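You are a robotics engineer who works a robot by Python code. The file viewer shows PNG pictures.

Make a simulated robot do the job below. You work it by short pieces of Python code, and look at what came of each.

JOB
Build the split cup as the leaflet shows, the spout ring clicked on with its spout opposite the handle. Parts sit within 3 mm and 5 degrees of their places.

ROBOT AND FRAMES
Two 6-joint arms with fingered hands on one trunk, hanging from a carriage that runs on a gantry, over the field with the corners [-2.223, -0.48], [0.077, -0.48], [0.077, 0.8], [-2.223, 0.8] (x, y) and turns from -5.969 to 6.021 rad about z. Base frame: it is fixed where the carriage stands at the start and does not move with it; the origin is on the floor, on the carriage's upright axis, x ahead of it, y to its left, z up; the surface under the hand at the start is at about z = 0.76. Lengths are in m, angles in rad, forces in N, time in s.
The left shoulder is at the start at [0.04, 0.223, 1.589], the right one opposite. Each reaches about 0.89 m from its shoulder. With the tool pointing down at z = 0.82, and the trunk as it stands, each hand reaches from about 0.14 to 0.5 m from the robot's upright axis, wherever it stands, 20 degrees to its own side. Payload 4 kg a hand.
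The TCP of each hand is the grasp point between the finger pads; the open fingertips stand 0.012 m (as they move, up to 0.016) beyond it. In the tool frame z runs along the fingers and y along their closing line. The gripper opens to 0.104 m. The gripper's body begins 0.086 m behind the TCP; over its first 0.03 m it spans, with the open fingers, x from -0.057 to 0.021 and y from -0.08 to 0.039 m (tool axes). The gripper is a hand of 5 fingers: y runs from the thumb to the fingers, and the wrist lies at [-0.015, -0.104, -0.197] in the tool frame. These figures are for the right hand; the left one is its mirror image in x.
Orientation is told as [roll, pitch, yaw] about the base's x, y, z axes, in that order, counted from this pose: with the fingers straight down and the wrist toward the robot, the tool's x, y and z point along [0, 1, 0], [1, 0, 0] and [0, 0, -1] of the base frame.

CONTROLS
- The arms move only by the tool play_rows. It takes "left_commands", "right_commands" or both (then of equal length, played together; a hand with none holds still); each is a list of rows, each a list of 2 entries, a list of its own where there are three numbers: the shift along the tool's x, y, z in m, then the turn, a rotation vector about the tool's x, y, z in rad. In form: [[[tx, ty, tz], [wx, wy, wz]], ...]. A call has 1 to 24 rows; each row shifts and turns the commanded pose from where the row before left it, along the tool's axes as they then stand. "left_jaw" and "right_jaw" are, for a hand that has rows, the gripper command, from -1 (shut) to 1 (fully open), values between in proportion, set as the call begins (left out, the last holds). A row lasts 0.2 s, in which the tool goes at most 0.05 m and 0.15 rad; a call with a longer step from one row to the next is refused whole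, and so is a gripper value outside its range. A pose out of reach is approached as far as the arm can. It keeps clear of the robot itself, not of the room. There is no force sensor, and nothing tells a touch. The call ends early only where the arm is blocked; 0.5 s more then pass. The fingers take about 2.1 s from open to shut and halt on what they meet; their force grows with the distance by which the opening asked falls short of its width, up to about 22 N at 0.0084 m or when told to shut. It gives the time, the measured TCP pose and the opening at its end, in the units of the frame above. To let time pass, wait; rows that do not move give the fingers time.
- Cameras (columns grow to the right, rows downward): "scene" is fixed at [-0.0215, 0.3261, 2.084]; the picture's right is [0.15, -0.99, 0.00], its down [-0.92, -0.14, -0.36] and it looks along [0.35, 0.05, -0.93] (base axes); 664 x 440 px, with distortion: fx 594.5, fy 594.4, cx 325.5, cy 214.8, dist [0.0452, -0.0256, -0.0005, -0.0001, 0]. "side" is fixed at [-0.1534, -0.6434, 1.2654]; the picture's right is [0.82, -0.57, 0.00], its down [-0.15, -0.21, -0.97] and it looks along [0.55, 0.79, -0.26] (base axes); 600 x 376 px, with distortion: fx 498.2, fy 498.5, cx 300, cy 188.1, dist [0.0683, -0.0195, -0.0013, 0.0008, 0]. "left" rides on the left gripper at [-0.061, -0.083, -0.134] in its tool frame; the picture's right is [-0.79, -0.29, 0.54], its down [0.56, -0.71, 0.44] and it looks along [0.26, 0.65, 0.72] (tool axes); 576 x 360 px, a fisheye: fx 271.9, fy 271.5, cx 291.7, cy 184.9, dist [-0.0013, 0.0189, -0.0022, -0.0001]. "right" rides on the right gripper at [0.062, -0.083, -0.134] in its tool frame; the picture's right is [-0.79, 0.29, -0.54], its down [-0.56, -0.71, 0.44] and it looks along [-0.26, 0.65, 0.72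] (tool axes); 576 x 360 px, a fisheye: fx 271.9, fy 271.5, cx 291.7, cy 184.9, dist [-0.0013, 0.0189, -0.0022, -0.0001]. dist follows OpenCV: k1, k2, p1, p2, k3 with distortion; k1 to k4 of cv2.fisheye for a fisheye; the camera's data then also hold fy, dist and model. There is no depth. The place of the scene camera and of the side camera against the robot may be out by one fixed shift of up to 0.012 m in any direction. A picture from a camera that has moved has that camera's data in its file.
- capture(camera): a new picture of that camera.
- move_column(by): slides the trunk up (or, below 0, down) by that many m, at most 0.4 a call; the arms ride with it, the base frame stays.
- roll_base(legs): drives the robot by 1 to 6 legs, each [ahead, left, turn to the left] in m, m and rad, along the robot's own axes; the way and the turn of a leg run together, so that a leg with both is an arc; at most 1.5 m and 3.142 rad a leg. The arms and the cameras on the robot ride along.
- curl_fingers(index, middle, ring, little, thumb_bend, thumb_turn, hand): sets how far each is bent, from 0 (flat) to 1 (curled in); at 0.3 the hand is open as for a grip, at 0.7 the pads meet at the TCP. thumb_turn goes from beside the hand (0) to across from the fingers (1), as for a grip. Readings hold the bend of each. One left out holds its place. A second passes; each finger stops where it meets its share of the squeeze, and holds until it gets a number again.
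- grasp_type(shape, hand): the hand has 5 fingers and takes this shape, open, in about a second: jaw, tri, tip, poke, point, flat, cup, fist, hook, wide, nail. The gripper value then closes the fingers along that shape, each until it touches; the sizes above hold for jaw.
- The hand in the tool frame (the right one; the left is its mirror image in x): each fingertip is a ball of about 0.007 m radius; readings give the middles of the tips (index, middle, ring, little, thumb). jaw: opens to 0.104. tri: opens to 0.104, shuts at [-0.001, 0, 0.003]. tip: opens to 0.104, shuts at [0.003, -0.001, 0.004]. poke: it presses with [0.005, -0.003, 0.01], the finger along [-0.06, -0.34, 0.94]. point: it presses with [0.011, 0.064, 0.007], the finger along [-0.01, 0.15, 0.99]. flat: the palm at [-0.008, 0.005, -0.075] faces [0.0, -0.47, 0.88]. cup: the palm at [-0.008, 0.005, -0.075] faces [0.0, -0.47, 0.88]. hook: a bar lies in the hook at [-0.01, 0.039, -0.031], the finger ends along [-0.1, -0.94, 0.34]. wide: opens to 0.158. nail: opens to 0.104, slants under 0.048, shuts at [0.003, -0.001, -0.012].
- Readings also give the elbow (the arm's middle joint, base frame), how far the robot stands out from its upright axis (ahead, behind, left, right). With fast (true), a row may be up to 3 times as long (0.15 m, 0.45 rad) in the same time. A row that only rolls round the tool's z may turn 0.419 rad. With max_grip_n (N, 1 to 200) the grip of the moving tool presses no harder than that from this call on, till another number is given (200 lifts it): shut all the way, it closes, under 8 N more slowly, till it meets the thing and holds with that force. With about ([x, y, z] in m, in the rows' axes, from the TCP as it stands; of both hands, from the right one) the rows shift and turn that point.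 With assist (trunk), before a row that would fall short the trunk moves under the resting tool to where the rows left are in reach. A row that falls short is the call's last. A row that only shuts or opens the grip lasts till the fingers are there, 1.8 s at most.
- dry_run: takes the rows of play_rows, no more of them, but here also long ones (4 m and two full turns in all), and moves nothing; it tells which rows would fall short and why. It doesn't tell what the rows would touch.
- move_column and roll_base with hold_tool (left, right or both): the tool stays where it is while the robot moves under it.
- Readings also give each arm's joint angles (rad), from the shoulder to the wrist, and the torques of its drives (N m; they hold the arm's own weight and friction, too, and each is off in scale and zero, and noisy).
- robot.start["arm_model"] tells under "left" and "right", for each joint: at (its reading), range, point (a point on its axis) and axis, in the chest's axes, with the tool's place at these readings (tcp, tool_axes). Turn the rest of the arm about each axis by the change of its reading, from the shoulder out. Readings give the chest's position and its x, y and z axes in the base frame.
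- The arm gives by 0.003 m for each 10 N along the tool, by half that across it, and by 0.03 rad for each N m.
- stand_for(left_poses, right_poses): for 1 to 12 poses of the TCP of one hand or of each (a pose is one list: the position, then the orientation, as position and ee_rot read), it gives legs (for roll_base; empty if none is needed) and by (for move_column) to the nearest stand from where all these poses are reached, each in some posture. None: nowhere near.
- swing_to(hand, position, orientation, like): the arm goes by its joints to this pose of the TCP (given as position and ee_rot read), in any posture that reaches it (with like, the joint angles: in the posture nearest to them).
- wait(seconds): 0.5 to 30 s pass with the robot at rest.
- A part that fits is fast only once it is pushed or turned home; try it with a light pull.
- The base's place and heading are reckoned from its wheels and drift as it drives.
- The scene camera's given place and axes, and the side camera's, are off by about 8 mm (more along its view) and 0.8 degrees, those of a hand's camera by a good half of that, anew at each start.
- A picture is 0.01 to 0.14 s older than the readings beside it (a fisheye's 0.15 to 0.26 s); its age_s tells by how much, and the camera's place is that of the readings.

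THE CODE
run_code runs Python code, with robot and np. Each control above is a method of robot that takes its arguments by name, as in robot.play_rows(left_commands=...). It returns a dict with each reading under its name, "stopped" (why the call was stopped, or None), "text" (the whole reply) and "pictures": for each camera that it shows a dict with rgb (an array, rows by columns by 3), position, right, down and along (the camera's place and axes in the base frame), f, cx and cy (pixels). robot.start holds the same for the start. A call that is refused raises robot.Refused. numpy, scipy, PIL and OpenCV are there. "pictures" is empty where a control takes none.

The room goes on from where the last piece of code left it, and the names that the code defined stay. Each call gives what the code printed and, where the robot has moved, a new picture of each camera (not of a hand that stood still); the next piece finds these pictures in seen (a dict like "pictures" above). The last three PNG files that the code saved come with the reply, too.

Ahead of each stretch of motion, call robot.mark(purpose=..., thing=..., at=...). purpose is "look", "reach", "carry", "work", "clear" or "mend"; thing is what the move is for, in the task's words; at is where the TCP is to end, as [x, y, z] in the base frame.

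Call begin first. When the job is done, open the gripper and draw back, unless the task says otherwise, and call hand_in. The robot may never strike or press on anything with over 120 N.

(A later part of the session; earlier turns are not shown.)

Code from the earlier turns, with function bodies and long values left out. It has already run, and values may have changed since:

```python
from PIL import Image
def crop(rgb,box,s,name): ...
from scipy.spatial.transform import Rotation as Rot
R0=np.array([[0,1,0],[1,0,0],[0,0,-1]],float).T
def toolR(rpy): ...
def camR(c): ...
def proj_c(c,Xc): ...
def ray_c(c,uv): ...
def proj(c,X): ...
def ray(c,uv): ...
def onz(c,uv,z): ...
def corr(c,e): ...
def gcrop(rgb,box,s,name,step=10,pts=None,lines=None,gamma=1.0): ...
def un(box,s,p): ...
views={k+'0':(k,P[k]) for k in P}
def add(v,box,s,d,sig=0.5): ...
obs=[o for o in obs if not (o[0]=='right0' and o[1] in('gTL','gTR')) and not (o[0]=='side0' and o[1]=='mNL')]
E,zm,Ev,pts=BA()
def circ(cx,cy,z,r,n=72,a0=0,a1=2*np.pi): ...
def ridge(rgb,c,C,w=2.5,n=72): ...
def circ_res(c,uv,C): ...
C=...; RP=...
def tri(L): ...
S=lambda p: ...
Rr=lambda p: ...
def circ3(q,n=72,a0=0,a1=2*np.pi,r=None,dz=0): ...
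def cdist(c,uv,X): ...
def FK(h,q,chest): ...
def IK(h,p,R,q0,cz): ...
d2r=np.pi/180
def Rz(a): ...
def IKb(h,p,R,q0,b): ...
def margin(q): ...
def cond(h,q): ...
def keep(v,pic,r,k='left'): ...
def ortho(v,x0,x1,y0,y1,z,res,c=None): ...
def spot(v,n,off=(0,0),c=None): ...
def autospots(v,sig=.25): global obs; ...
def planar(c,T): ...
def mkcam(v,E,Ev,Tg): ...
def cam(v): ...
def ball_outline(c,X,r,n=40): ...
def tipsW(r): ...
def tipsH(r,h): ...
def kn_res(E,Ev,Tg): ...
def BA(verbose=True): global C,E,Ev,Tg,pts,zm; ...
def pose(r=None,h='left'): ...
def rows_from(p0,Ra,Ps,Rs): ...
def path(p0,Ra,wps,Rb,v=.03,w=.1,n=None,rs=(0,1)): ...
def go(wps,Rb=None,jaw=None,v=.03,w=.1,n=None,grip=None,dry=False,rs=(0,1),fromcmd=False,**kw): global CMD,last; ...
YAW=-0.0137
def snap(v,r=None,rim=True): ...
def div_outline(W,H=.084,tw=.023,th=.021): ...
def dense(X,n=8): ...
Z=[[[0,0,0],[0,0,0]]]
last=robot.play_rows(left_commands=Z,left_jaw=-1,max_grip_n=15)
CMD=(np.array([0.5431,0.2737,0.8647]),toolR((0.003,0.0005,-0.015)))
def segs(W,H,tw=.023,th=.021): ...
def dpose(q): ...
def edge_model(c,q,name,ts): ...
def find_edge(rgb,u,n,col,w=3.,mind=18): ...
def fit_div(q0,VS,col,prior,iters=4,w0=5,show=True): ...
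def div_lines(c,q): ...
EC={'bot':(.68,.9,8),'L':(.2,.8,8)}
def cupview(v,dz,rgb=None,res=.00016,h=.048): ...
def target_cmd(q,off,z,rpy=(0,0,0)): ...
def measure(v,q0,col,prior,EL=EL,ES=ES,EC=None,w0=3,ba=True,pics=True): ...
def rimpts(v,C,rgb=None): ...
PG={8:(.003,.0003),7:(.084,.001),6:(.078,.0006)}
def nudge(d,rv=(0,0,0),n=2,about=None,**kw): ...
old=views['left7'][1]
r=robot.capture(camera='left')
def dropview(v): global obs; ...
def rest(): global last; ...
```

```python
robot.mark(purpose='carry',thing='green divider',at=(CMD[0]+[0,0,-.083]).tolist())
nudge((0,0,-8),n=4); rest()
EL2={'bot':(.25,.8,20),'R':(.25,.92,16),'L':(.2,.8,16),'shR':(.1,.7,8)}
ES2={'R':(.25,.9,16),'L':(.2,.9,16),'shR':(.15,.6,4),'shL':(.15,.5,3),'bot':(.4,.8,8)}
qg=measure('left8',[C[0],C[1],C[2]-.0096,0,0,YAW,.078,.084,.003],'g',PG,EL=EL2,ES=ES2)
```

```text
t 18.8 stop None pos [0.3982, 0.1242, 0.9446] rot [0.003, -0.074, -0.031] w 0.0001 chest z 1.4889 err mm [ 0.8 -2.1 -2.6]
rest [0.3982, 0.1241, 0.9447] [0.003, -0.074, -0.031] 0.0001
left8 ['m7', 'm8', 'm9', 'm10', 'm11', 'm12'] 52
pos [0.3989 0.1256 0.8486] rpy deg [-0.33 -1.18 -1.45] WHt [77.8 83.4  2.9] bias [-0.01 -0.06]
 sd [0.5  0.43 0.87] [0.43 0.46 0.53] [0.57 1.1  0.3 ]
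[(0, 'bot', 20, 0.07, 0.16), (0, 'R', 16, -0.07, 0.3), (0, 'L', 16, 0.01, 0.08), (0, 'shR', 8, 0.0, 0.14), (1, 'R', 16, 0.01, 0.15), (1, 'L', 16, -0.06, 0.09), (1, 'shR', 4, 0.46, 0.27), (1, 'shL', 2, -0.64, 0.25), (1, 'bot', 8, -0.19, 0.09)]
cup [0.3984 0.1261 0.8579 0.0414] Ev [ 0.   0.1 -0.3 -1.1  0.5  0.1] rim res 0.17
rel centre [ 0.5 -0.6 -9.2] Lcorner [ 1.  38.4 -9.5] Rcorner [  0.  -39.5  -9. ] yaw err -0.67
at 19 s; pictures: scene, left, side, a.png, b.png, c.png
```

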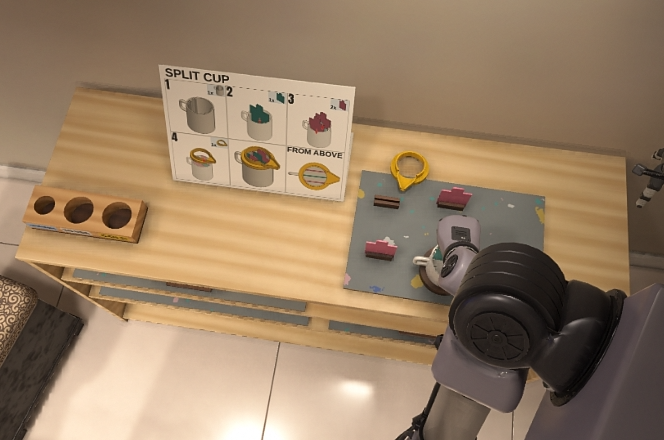

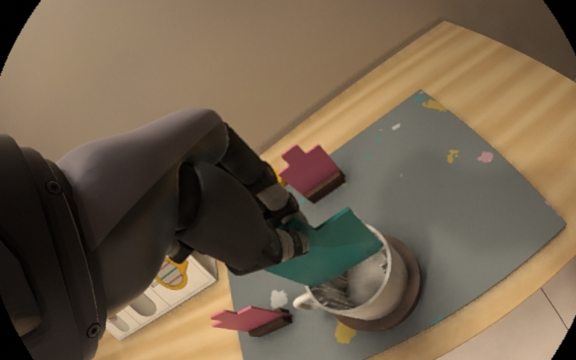

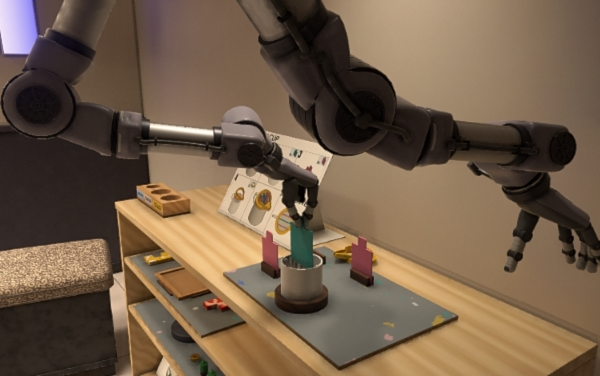

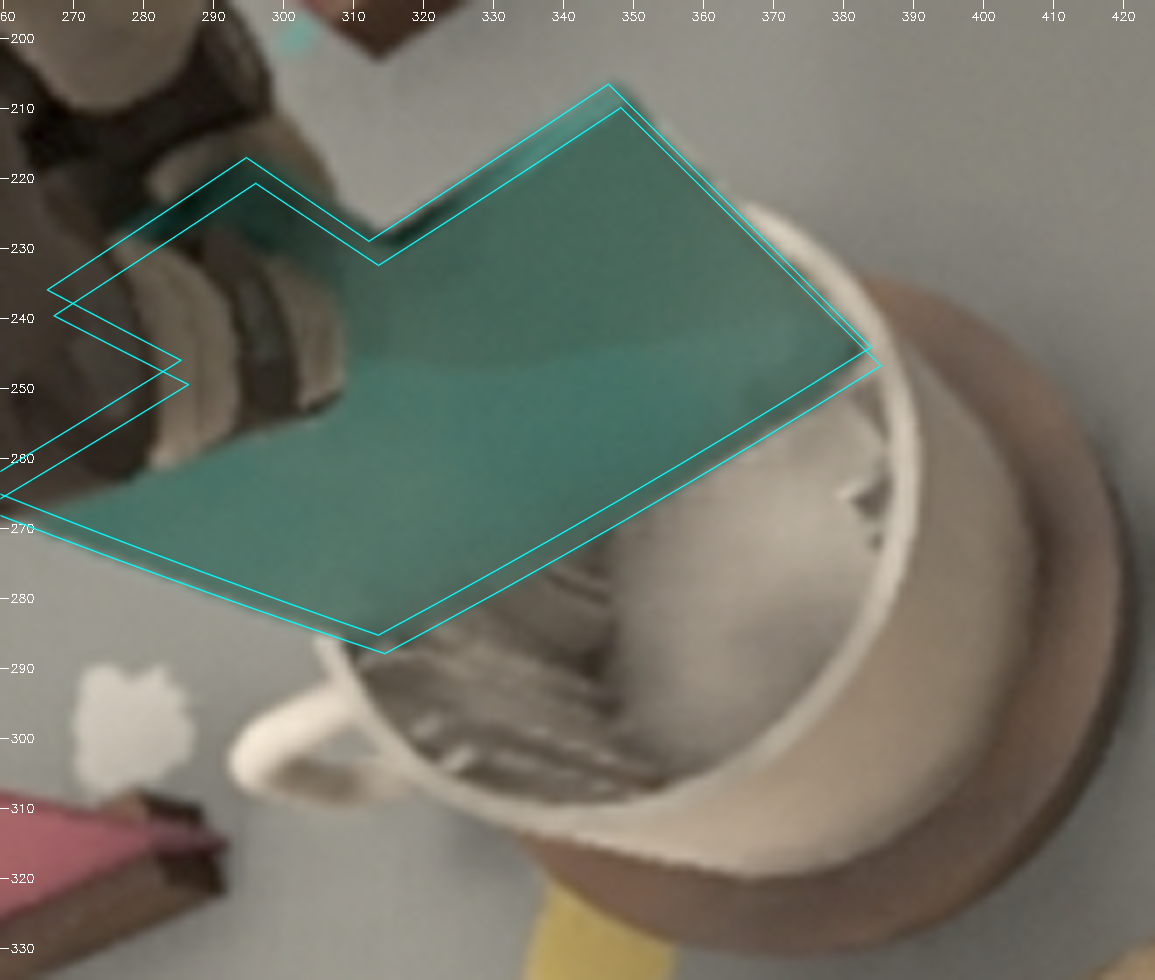

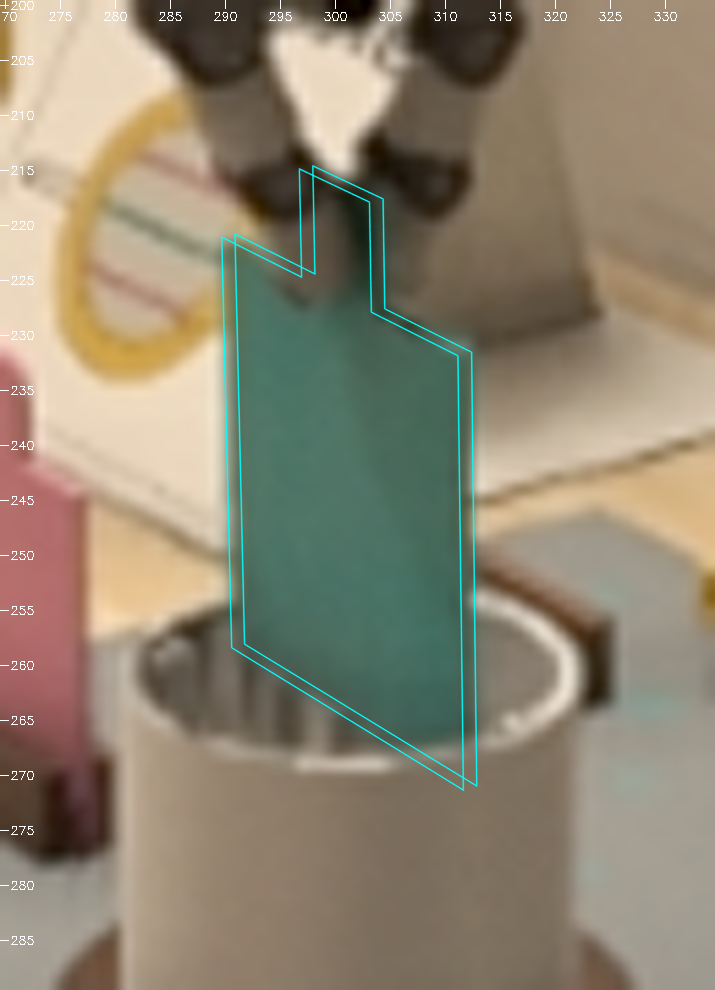

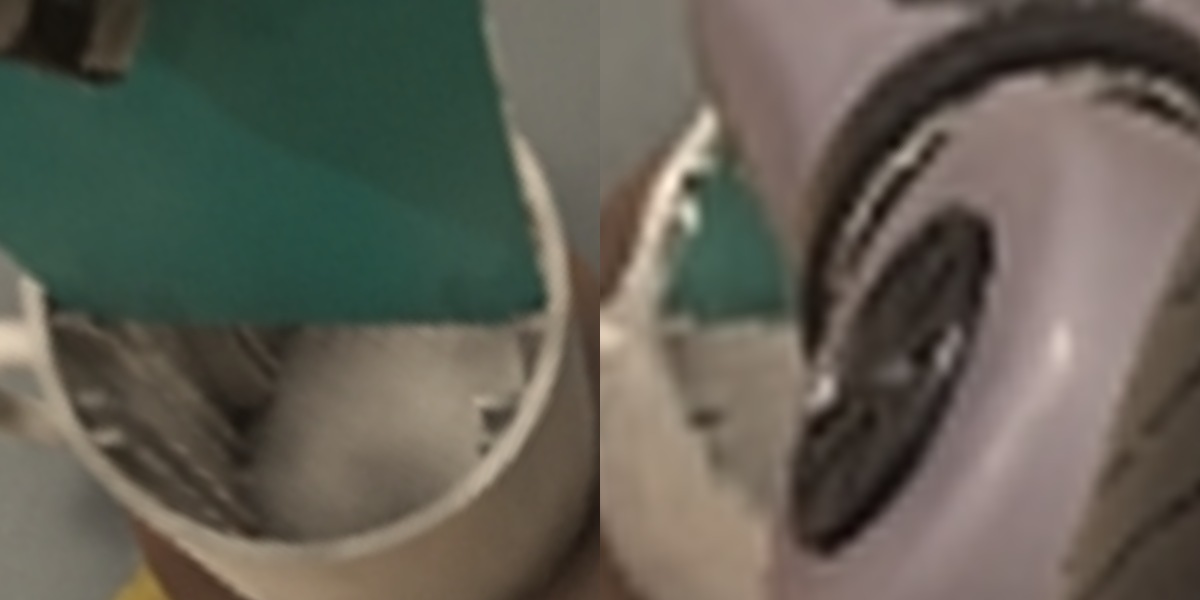

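```python
U=[un((455,230),8,p) for p in[(691,560),(660,700),(580,795),(350,298),(280,330)]]
for z in(.768,.771,.774,.777): print(z,np.round(np.linalg.norm(onz(cam('left1'),U,z)[:,:2]-C[:2],axis=1)*1000,1))
nudge((1.0,.3,-70),n=10); rest()
EL3={'shR':(.1,.7,8),'R':(.85,.97,5)}
snap('left9'); 
q9=qg.copy(); q9[:3]=[C[0],C[1],C[2]-.0792]; q9[3:6]=[0,0,YAW]
sd=robot.capture(camera='side')['pictures']['side']
gcrop(views['left9'][1]['rgb'],(230,170,400,325),6,'a.png',gamma=.7,lines=div_lines(cam('left9'),q9))
gcrop(sd['rgb'],(270,230,335,320),11,'b.png',gamma=.7,step=5,lines=div_lines(cam('side0'),q9))
```

```text
0.768 [41.9 42.7 42.1 41.  41.6]
0.771 [41.  41.9 41.5 40.7 41.4]
0.774 [40.1 41.2 40.9 40.3 41.2]
0.777 [39.2 40.4 40.3 40.  41. ]
t 21.6 stop None pos [0.3978, 0.1253, 0.8761] rot [0.001, -0.074, -0.029] w 0.0001 chest z 1.4889 err mm [-0.6 -1.3 -1.1]
rest [0.3978, 0.1255, 0.8762] [0.003, -0.074, -0.031] 0.0001
left9 ['m7', 'm8', 'm9', 'm10', 'm11', 'm12'] 58
at 22 s; pictures: scene, left, side, a.png, b.png
```

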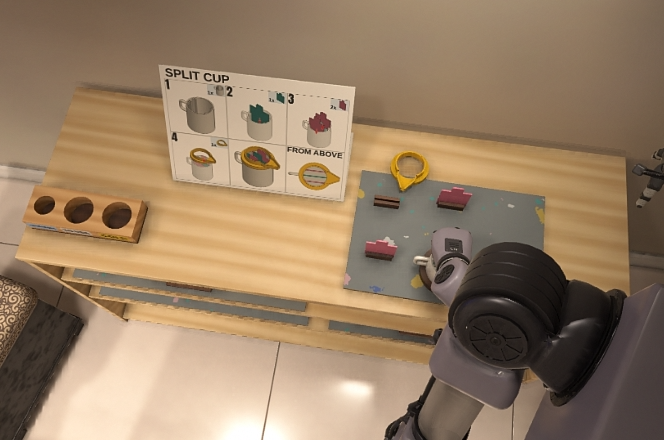

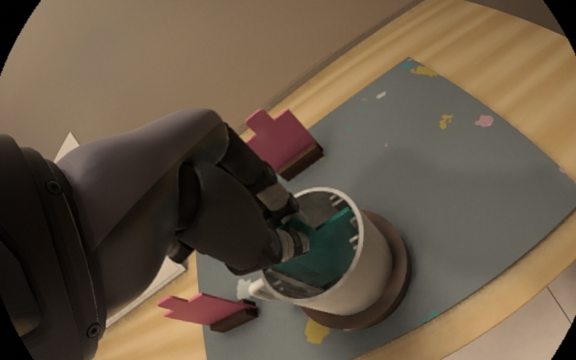

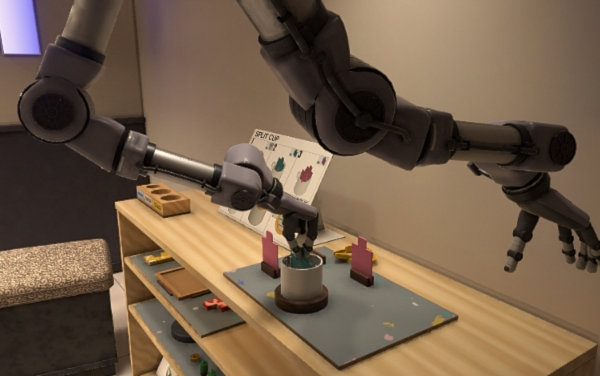

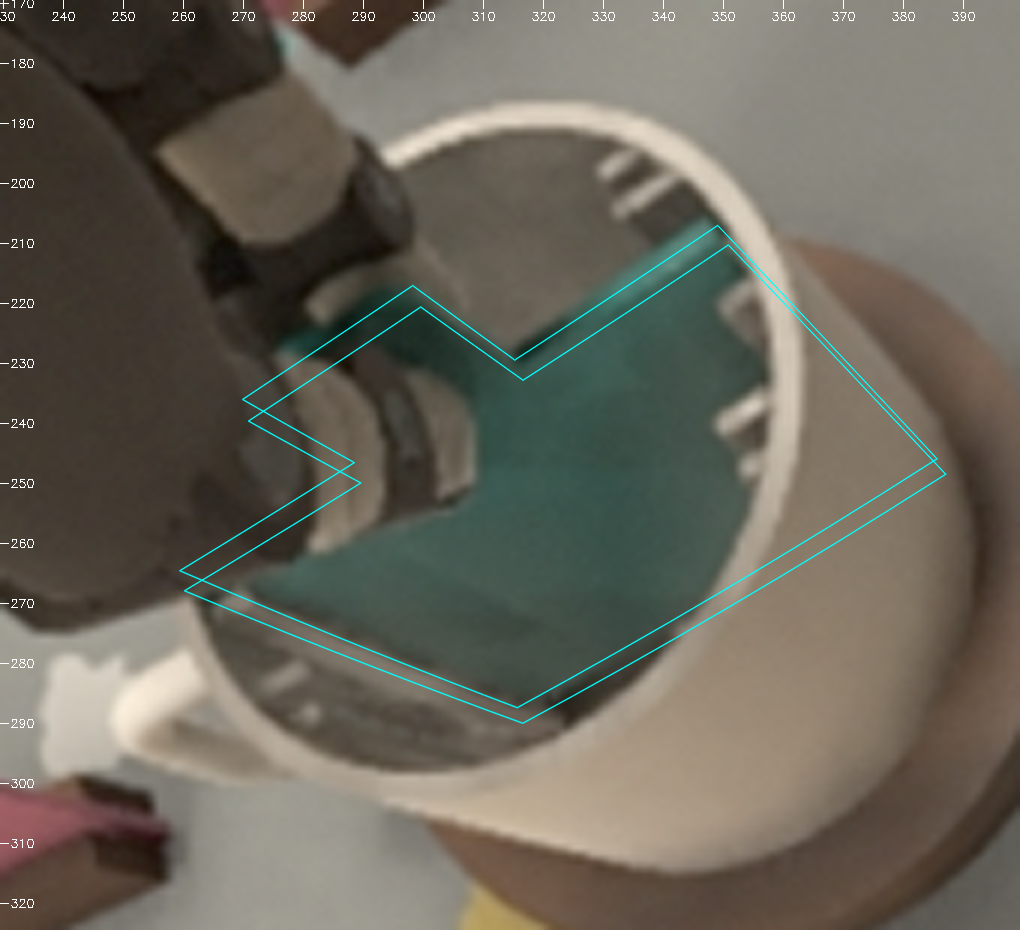

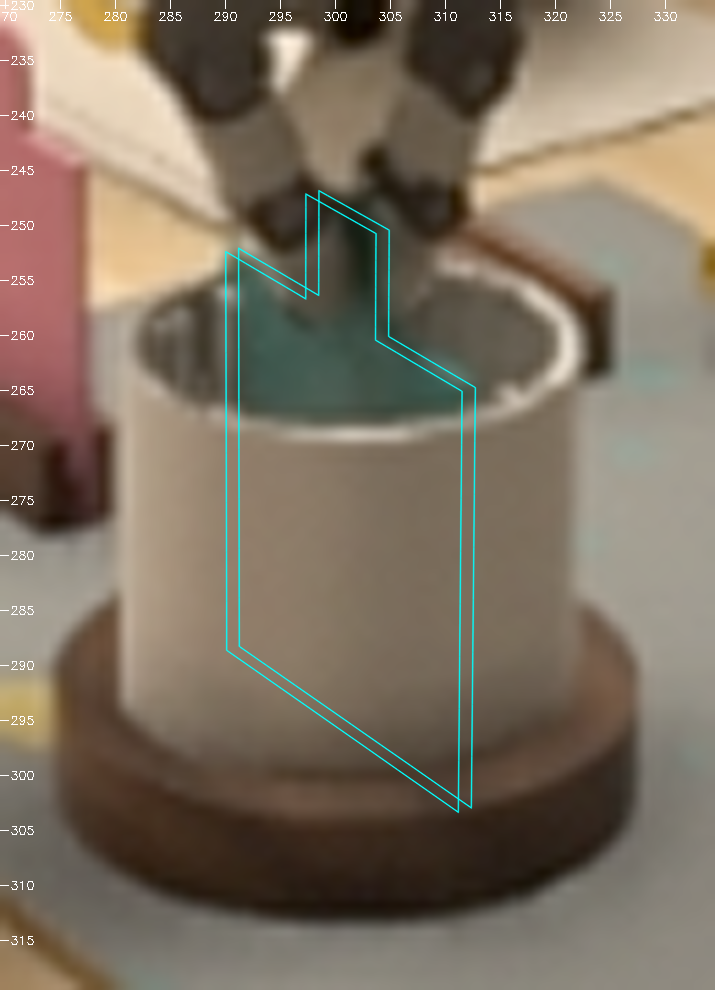

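```python
robot.mark(purpose='work',thing='green divider',at=(CMD[0]+[0,0,-.009]).tolist())
tq0=last['left_joint torques']
nudge((0,0,-9),n=4); rest(); print(tq0,last['left_joint torques'])
snap('left10'); BA(False); print(np.round(Ev['left10']*1000,1),C)
q9[:3]=[C[0],C[1],C[2]-.087]
sd=robot.capture(camera='side')['pictures']['side']
gcrop(views['left10'][1]['rgb'],(230,170,400,325),6,'a.png',gamma=.7,lines=div_lines(cam('left10'),q9))
gcrop(sd['rgb'],(270,230,335,320),11,'b.png',gamma=.7,step=5,lines=div_lines(cam('side0'),q9))
```

```text
t 23.2 stop None pos [0.3983, 0.1257, 0.8678] rot [0.003, -0.074, -0.031] w 0.0001 chest z 1.4889 err mm [-0.1 -0.9 -0.4]
rest [0.3984, 0.1258, 0.8678] [0.003, -0.074, -0.031] 0.0001
[-1.17, -0.18, 0.1, 8.96, -1.0, 0.49, -0.02] [-2.03, -0.41, 0.02, 8.21, -0.88, 0.39, 0.02]
left10 ['m7', 'm8', 'm9', 'm10', 'm11', 'm12'] 47
[-1.3 -0.2  0.2  0.1 -0.1  0.8] [0.39830159 0.12605237 0.85794114 0.0414642 ]
at 24 s; pictures: scene, left, side, a.png, b.png
```

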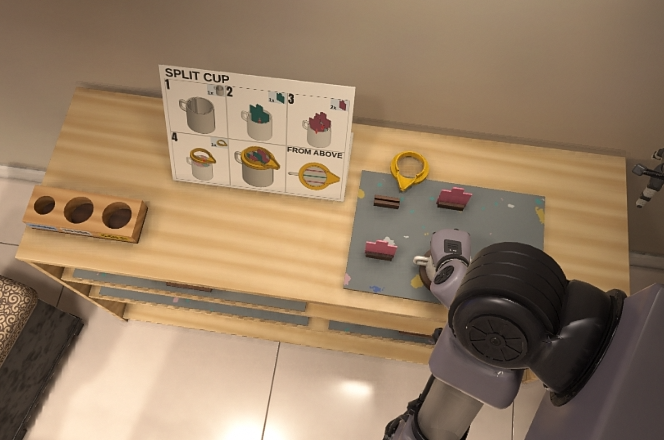

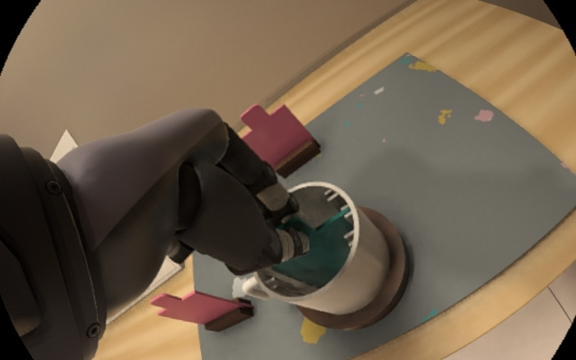

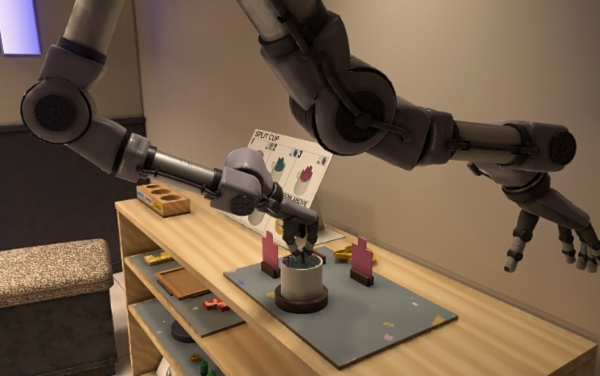

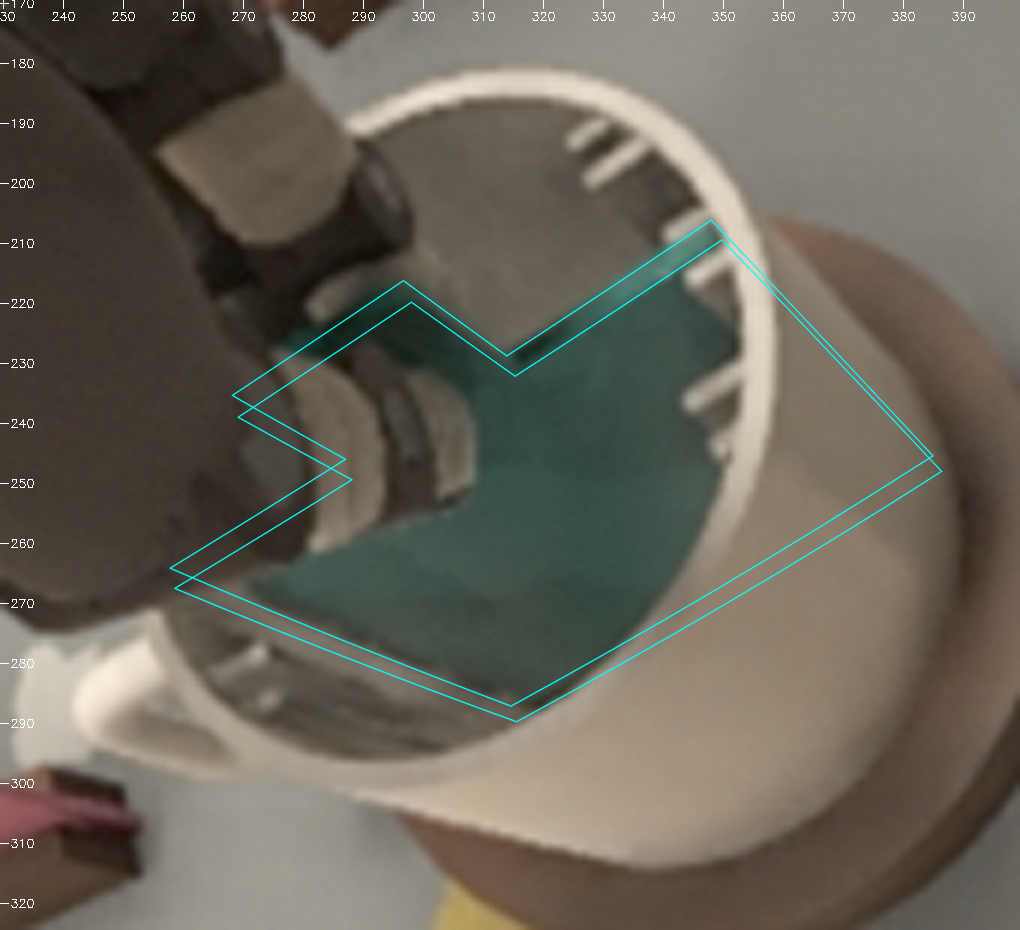

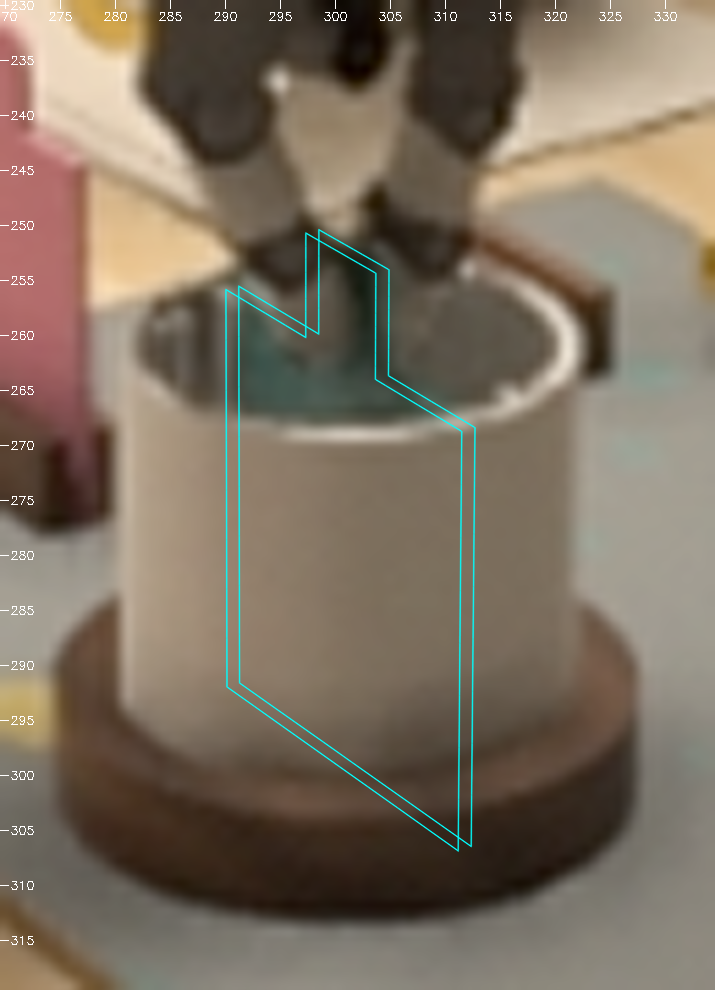

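```python
nudge((0,0,-2.5),n=2); print(last['left_joint torques'])
robot.mark(purpose='clear',thing='green divider',at=[0.42,0.125,0.905])
last=robot.play_rows(left_commands=Z,left_jaw=-0.5); print(last['left_position'],last['left_width'],last['left_joint torques'])
F0=np.r_[((pts['fL']+pts['fR']+pts['fTL']+pts['fTR'])/4)[:2],(pts['fTL'][2]+pts['fTR'][2])/2]
N0=np.r_[((pts['nL']+pts['nR']+pts['nTL']+pts['nTR'])/4)[:2],(pts['nTL'][2]+pts['nTR'][2])/2]; print(F0,N0)
# fit both pink dividers in their stands from the pictures already taken
EA={'R':(.35,.92,10),'L':(.35,.92,10),'shR':(.1,.8,6),'shL':(.1,.8,6),'top':(.2,.8,6),'tR':(.25,.75,4),'tL':(.25,.75,4)}
PP={8:(.003,.0002),7:(.084,.0003),3:(0,.005)}
qf,M=fit_div([F0[0],F0[1],zm,0,0,YAW,.068,.084,.003],[(cam(v),views[v][1]['rgb'],EA) for v in('left0','left1','left2','left3','scene0','side0')],'p',PP,w0=3)
qn,M=fit_div([N0[0],N0[1],zm,0,0,YAW,.068,.084,.003],[(cam(v),views[v][1]['rgb'],EA) for v in('left0','left7','left9','scene0','side0')],'p',PP,w0=3)
def tabtop(q): p,R=dpose(q); return p+R[:,2]*(q[7]+.021)
print(tabtop(qf),tabtop(qn))
```

```text
t 24.3 stop None pos [0.399, 0.1262, 0.867] rot [0.003, -0.076, -0.031] w 0.0001 chest z 1.489 err mm [ 0.6 -0.4  1.3]
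[-3.27, -0.98, 0.02, 5.8, -0.61, 0.22, 0.03]
[0.3982, 0.1259, 0.8655] 0.0262 [-0.95, -0.19, 0.06, 8.75, -0.96, 0.49, 0.01]
[0.56162784 0.12379856 0.87191132] [0.41346225 0.27570736 0.87225282]
pos [0.5633 0.1241 0.7646] rpy deg [ 0.14 -0.89 -0.51] WHt [64.6 84.   4.5] bias [-0.16  0.43  0.39  0.52 -0.15  0.02]
 sd [0.41 0.29 0.42] [0.2  0.29 0.21] [0.29 0.3  0.64]
[(0, 'R', 10, 0.27, 0.05), (0, 'L', 10, 0.35, 0.51), (0, 'shR', 4, -0.82, 0.24), (0, 'shL', 6, -0.57, 0.08), (0, 'top', 6, -0.28, 0.05), (0, 'tR', 2, 0.17, 0.01), (0, 'tL', 4, -0.0, 0.11), (1, 'R', 10, -0.04, 0.06), (1, 'L', 10, -0.04, 0.21), (1, 'shR', 5, -0.1, 0.04), (1, 'shL', 6, 0.01, 0.04), (1, 'top', 6, 0.5, 0.39), (1, 'tR', 1, 0.28, 0.0), (1, 'tL', 4, 0.18, 0.22), (2, 'R', 10, -0.15, 0.08), (2, 'L', 10, -0.35, 0.19), (2, 'shR', 5, 0.1, 0.62), (2, 'shL', 6, 0.25, 0.04), (2, 'top', 6, 0.45, 0.13), (2, 'tR', 2, 0.2, 0.09), (2, 'tL', 4, 0.09, 0.14), (3, 'R', 10, -0.13, 0.09), (3, 'L', 10, 0.05, 0.22), (3, 'shR', 5, -0.16, 0.81), (3, 'shL', 6, -0.16, 0.27), (3, 'top', 6, 1.34, 0.11), (3, 'tR', 2, 0.15, 0.16), (3, 'tL', 4, 0.08, 0.04), (4, 'R', 10, 0.57, 0.09), (4, 'L', 10, 0.39, 0.56), (4, 'shR', 6, -1.53, 0.81), (4, 'shL', 6, -1.52, 0.11), (4, 'top', 6, -1.63, 0.14), (4, 'tR', 2, 0.66, 0.09), (4, 'tL', 4, 0.17, 0.51), (5, 'R', 10, 0.04, 0.84), (5, 'L', 8, 0.08, 0.32), (5, 'shR', 6, 0.25, 0.22), (5, 'shL', 4, -0.09, 0.06), (5, 'top', 6, -0.21, 0.06), (5, 'tR', 4, -0.03, 0.11), (5, 'tL', 3, 0.11, 0.01)]
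pos [0.4161 0.2753 0.767 ] rpy deg [ 0.09 -1.97 -0.7 ] WHt [66.8 84.   1.6] bias [-0.01  0.64  0.63 -0.07  0.22]
 sd [0.34 0.33 0.57] [0.28 0.28 0.37] [0.55 0.3  0.79]
[(0, 'R', 9, 0.01, 0.13), (0, 'L', 10, 0.42, 0.11), (0, 'shR', 4, 0.95, 1.12), (0, 'shL', 6, -1.77, 0.88), (0, 'top', 6, -0.85, 0.7), (0, 'tL', 4, 1.59, 0.04), (1, 'R', 10, -0.2, 0.94), (1, 'L', 10, -0.08, 0.19), (1, 'shR', 6, 0.54, 0.16), (1, 'top', 6, -0.21, 0.38), (1, 'tR', 4, 0.29, 0.16), (1, 'tL', 1, 0.16, 0.0), (2, 'R', 9, -0.48, 0.67), (2, 'L', 10, -0.14, 0.16), (2, 'shR', 6, 0.44, 0.19), (2, 'shL', 2, 0.39, 0.37), (2, 'top', 5, -0.01, 0.21), (2, 'tR', 4, 0.51, 0.09), (2, 'tL', 3, 0.03, 0.14), (3, 'R', 10, 0.13, 0.13), (3, 'L', 10, 0.24, 0.13), (3, 'shR', 6, -1.08, 0.47), (3, 'shL', 6, -1.35, 0.47), (3, 'top', 6, -0.96, 0.2), (3, 'tR', 4, 0.57, 0.08), (3, 'tL', 4, 0.75, 0.16), (4, 'R', 10, -0.01, 0.1), (4, 'L', 10, -0.09, 0.08), (4, 'shR', 6, 0.13, 0.39), (4, 'top', 5, 0.04, 0.08), (4, 'tR', 4, 0.44, 0.05), (4, 'tL', 4, -0.05, 0.07)]
[0.56162907 0.12382779 0.86957576] [0.41244384 0.27515886 0.87195734]
at 26 s; pictures: scene, left, side
```

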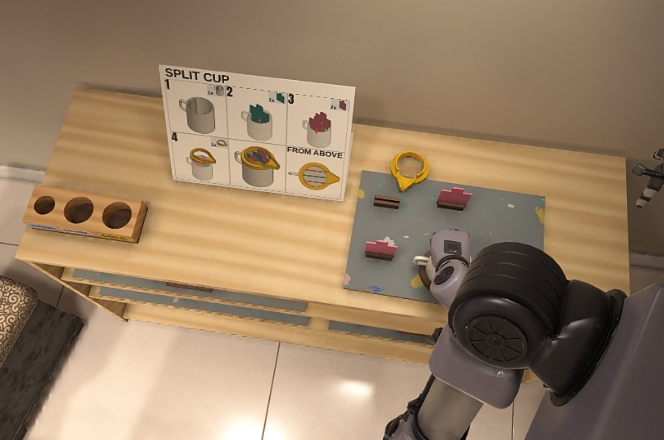

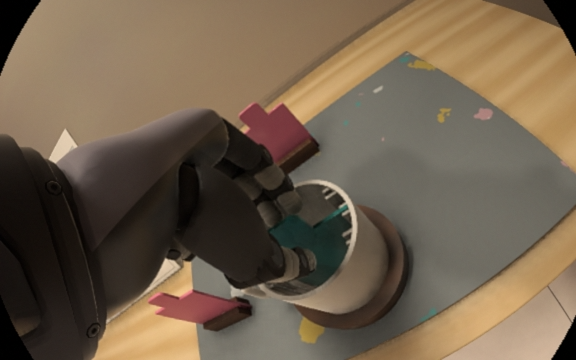

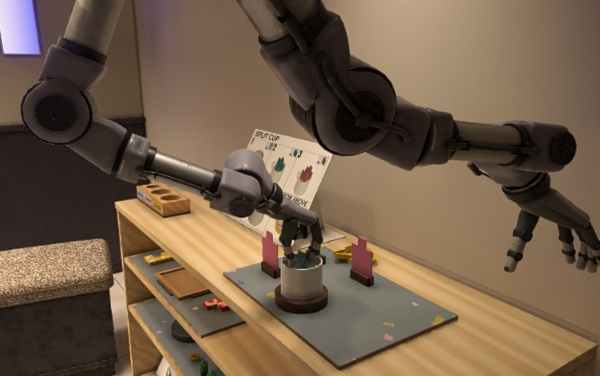

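```python
RG=CMD[1].copy(); print(Rot.from_matrix(RG@R0.T).as_euler('xyz'))
tgt=(0.5617,0.1237,0.868)
robot.mark(purpose='reach',thing='pink divider (far one)',at=list(tgt))
p=CMD[0]
go([(p[0],p[1],0.90),(0.48,0.125,0.918),(tgt[0],tgt[1],0.902),tgt],RG,fromcmd=True,v=.02)
rest(); snap('left11'); BA(False); print(np.round(Ev['left11']*1000,1))
c=cam('left11'); gcrop(views['left11'][1]['rgb'],(250,185,390,295),8,'a.png',lines=div_lines(c,qf)+[ball_outline(c,x,.007) for x in tipsW(last)[[0,1,4]]],gamma=.7)
```

```text
[ 0.00091583 -0.0706921  -0.02810901]
t 29.7 stop None pos [0.5623, 0.1234, 0.8701] rot [0.003, -0.074, -0.031] w 0.0263 chest z 1.4889 err mm [ 0.6 -0.3  2.1]
rest [0.5621, 0.1235, 0.8697] [0.003, -0.074, -0.031] 0.0263
left11 ['m1', 'm2', 'm7', 'm8', 'm9', 'm10', 'm11'] 0
[-0.4  0.1  0.  -0.2 -1.3  0.8]
at 30 s; pictures: scene, left, side, a.png
```

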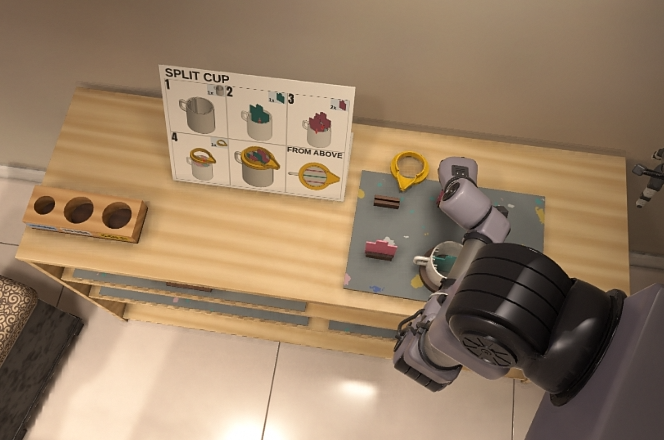

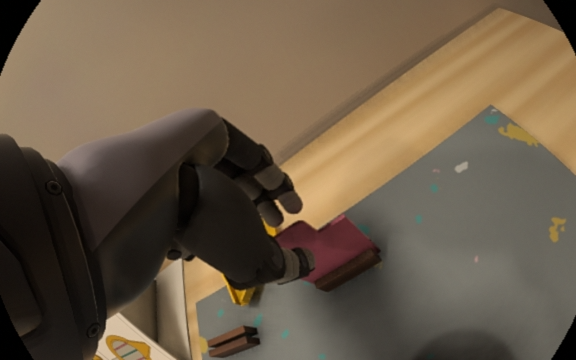

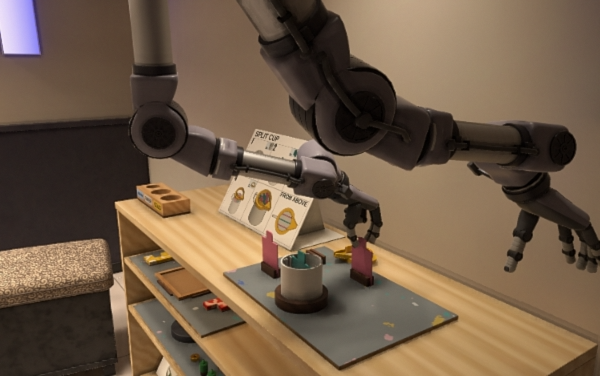

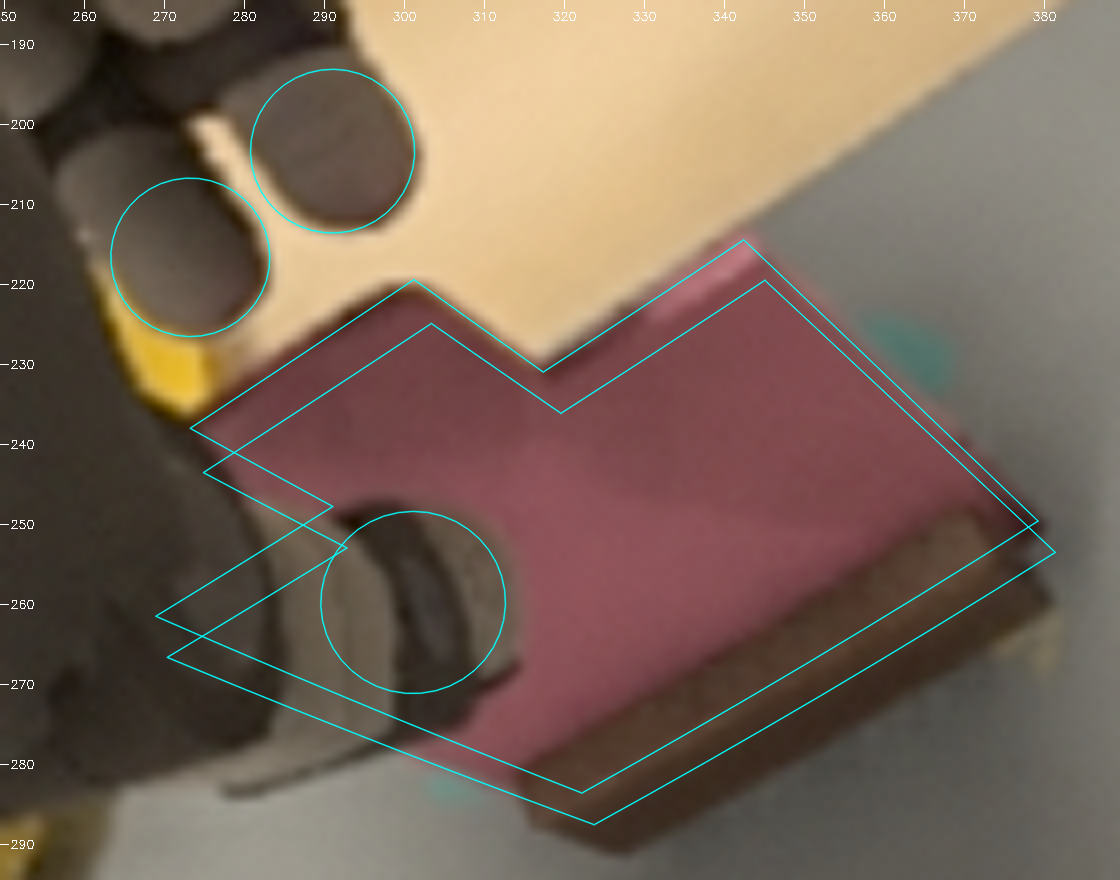

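```python
nudge((-.3,0,-2.5),n=2,jaw=-1,grip=15)
last=robot.play_rows(left_commands=Z,left_jaw=-1); print(last['time_s'],last['left_position'],last['left_width'],last['left_fingertips'])
p=CMD[0]; dst=np.array([C[0],C[1],0])+Rz(YAW)@[.019,0,0]+[0,.0006,0.9835]
robot.mark(purpose='carry',thing='pink divider (far one)',at=[dst[0],dst[1],0.97])
go([(p[0],p[1],0.90),(0.53,0.1245,0.965),(0.47,0.1255,0.988),(dst[0],dst[1],0.968)],RG,fromcmd=True,v=.018)
rest(); print(last['left_fingertips'])
```

```text
t 31.0 stop None pos [0.5623, 0.1231, 0.8647] rot [0.003, -0.074, -0.031] w 0.0099 chest z 1.4889 err mm [ 0.9 -0.6 -0.8]
31.7 [0.562, 0.1231, 0.8645] 0.0 [[-0.006, 0.0043, 0.0036], [0.0104, 0.0032, 0.0035], [0.026, -0.0067, -0.0567], [0.0417, -0.0089, -0.0628], [-0.0001, -0.0101, 0.0024]]
t 35.6 stop None pos [0.4162, 0.1255, 0.967] rot [0.003, -0.074, -0.029] w 0.0 chest z 1.4889 err mm [-1.1 -1.  -1. ]
rest [0.4164, 0.1255, 0.9672] [0.003, -0.074, -0.031] 0.0
[[-0.0058, 0.0033, 0.0047], [0.0104, 0.0032, 0.0035], [0.0267, -0.0042, -0.066], [0.0432, -0.0069, -0.0706], [-0.0002, -0.0093, 0.0035]]
at 36 s; pictures: scene, left, side
```

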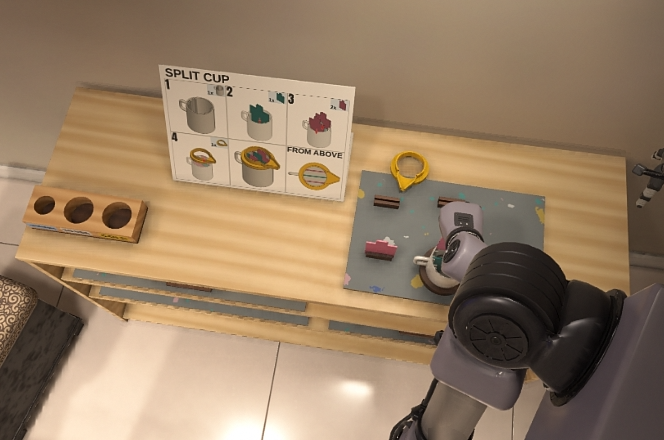

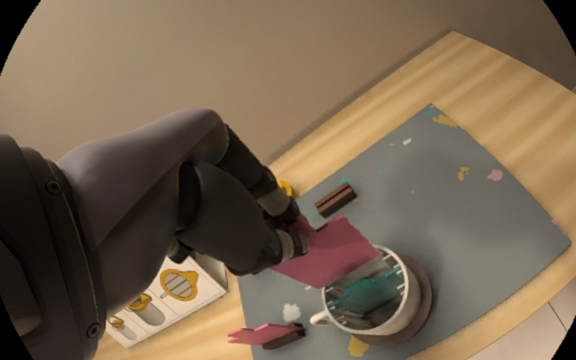

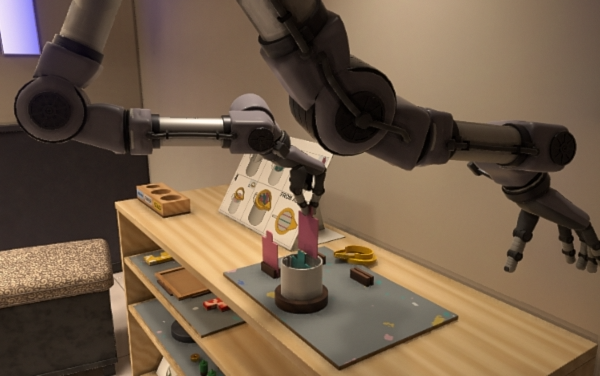

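```python
PK={8:(.003,.0002),7:(.0835,.001),6:(.067,.001)}
ELp={'bot':(.05,.95,24),'R':(.08,.92,16),'L':(.08,.7,16),'shR':(.15,.7,8)}
qp=measure('left12',[C[0]+.019,C[1],C[2]+.011,0,0,YAW,.067,.084,.003],'p',PK,EL=ELp,w0=5)
gcrop(views['left12'][1]['rgb'],(260,195,425,335),7,'c.png',gamma=.7)
```

```text
left12 ['m7', 'm8', 'm9', 'm10', 'm11', 'm12'] 72
pos [0.4161 0.1297 0.8668] rpy deg [ 1.02  0.61 -0.37] WHt [66.5 83.1  3. ] bias [ 0.   -0.11]
 sd [0.45 0.38 0.85] [0.39 0.48 0.61] [0.66 0.97 0.2 ]
[(0, 'bot', 24, -0.03, 0.3), (0, 'R', 16, 0.0, 0.37), (0, 'L', 16, -0.03, 0.13), (0, 'shR', 8, 0.09, 0.17), (1, 'bot', 16, -0.14, 0.5), (1, 'R', 16, -0.12, 0.37), (1, 'L', 16, 0.03, 0.56), (1, 'shR', 4, -0.09, 0.32), (1, 'shL', 4, -0.06, 0.26)]
cup [0.3984 0.1262 0.8579 0.0415] Ev [-0.1 -0.3 -0.4  2.2  1.5 -0.3] rim res 0.14
rel centre [17.6  3.7  8.9] Lcorner [17.4 37.   9.5] Rcorner [ 17.9 -29.5   8.3] yaw err 0.41
at 36 s; pictures: a.png, b.png, c.png
```

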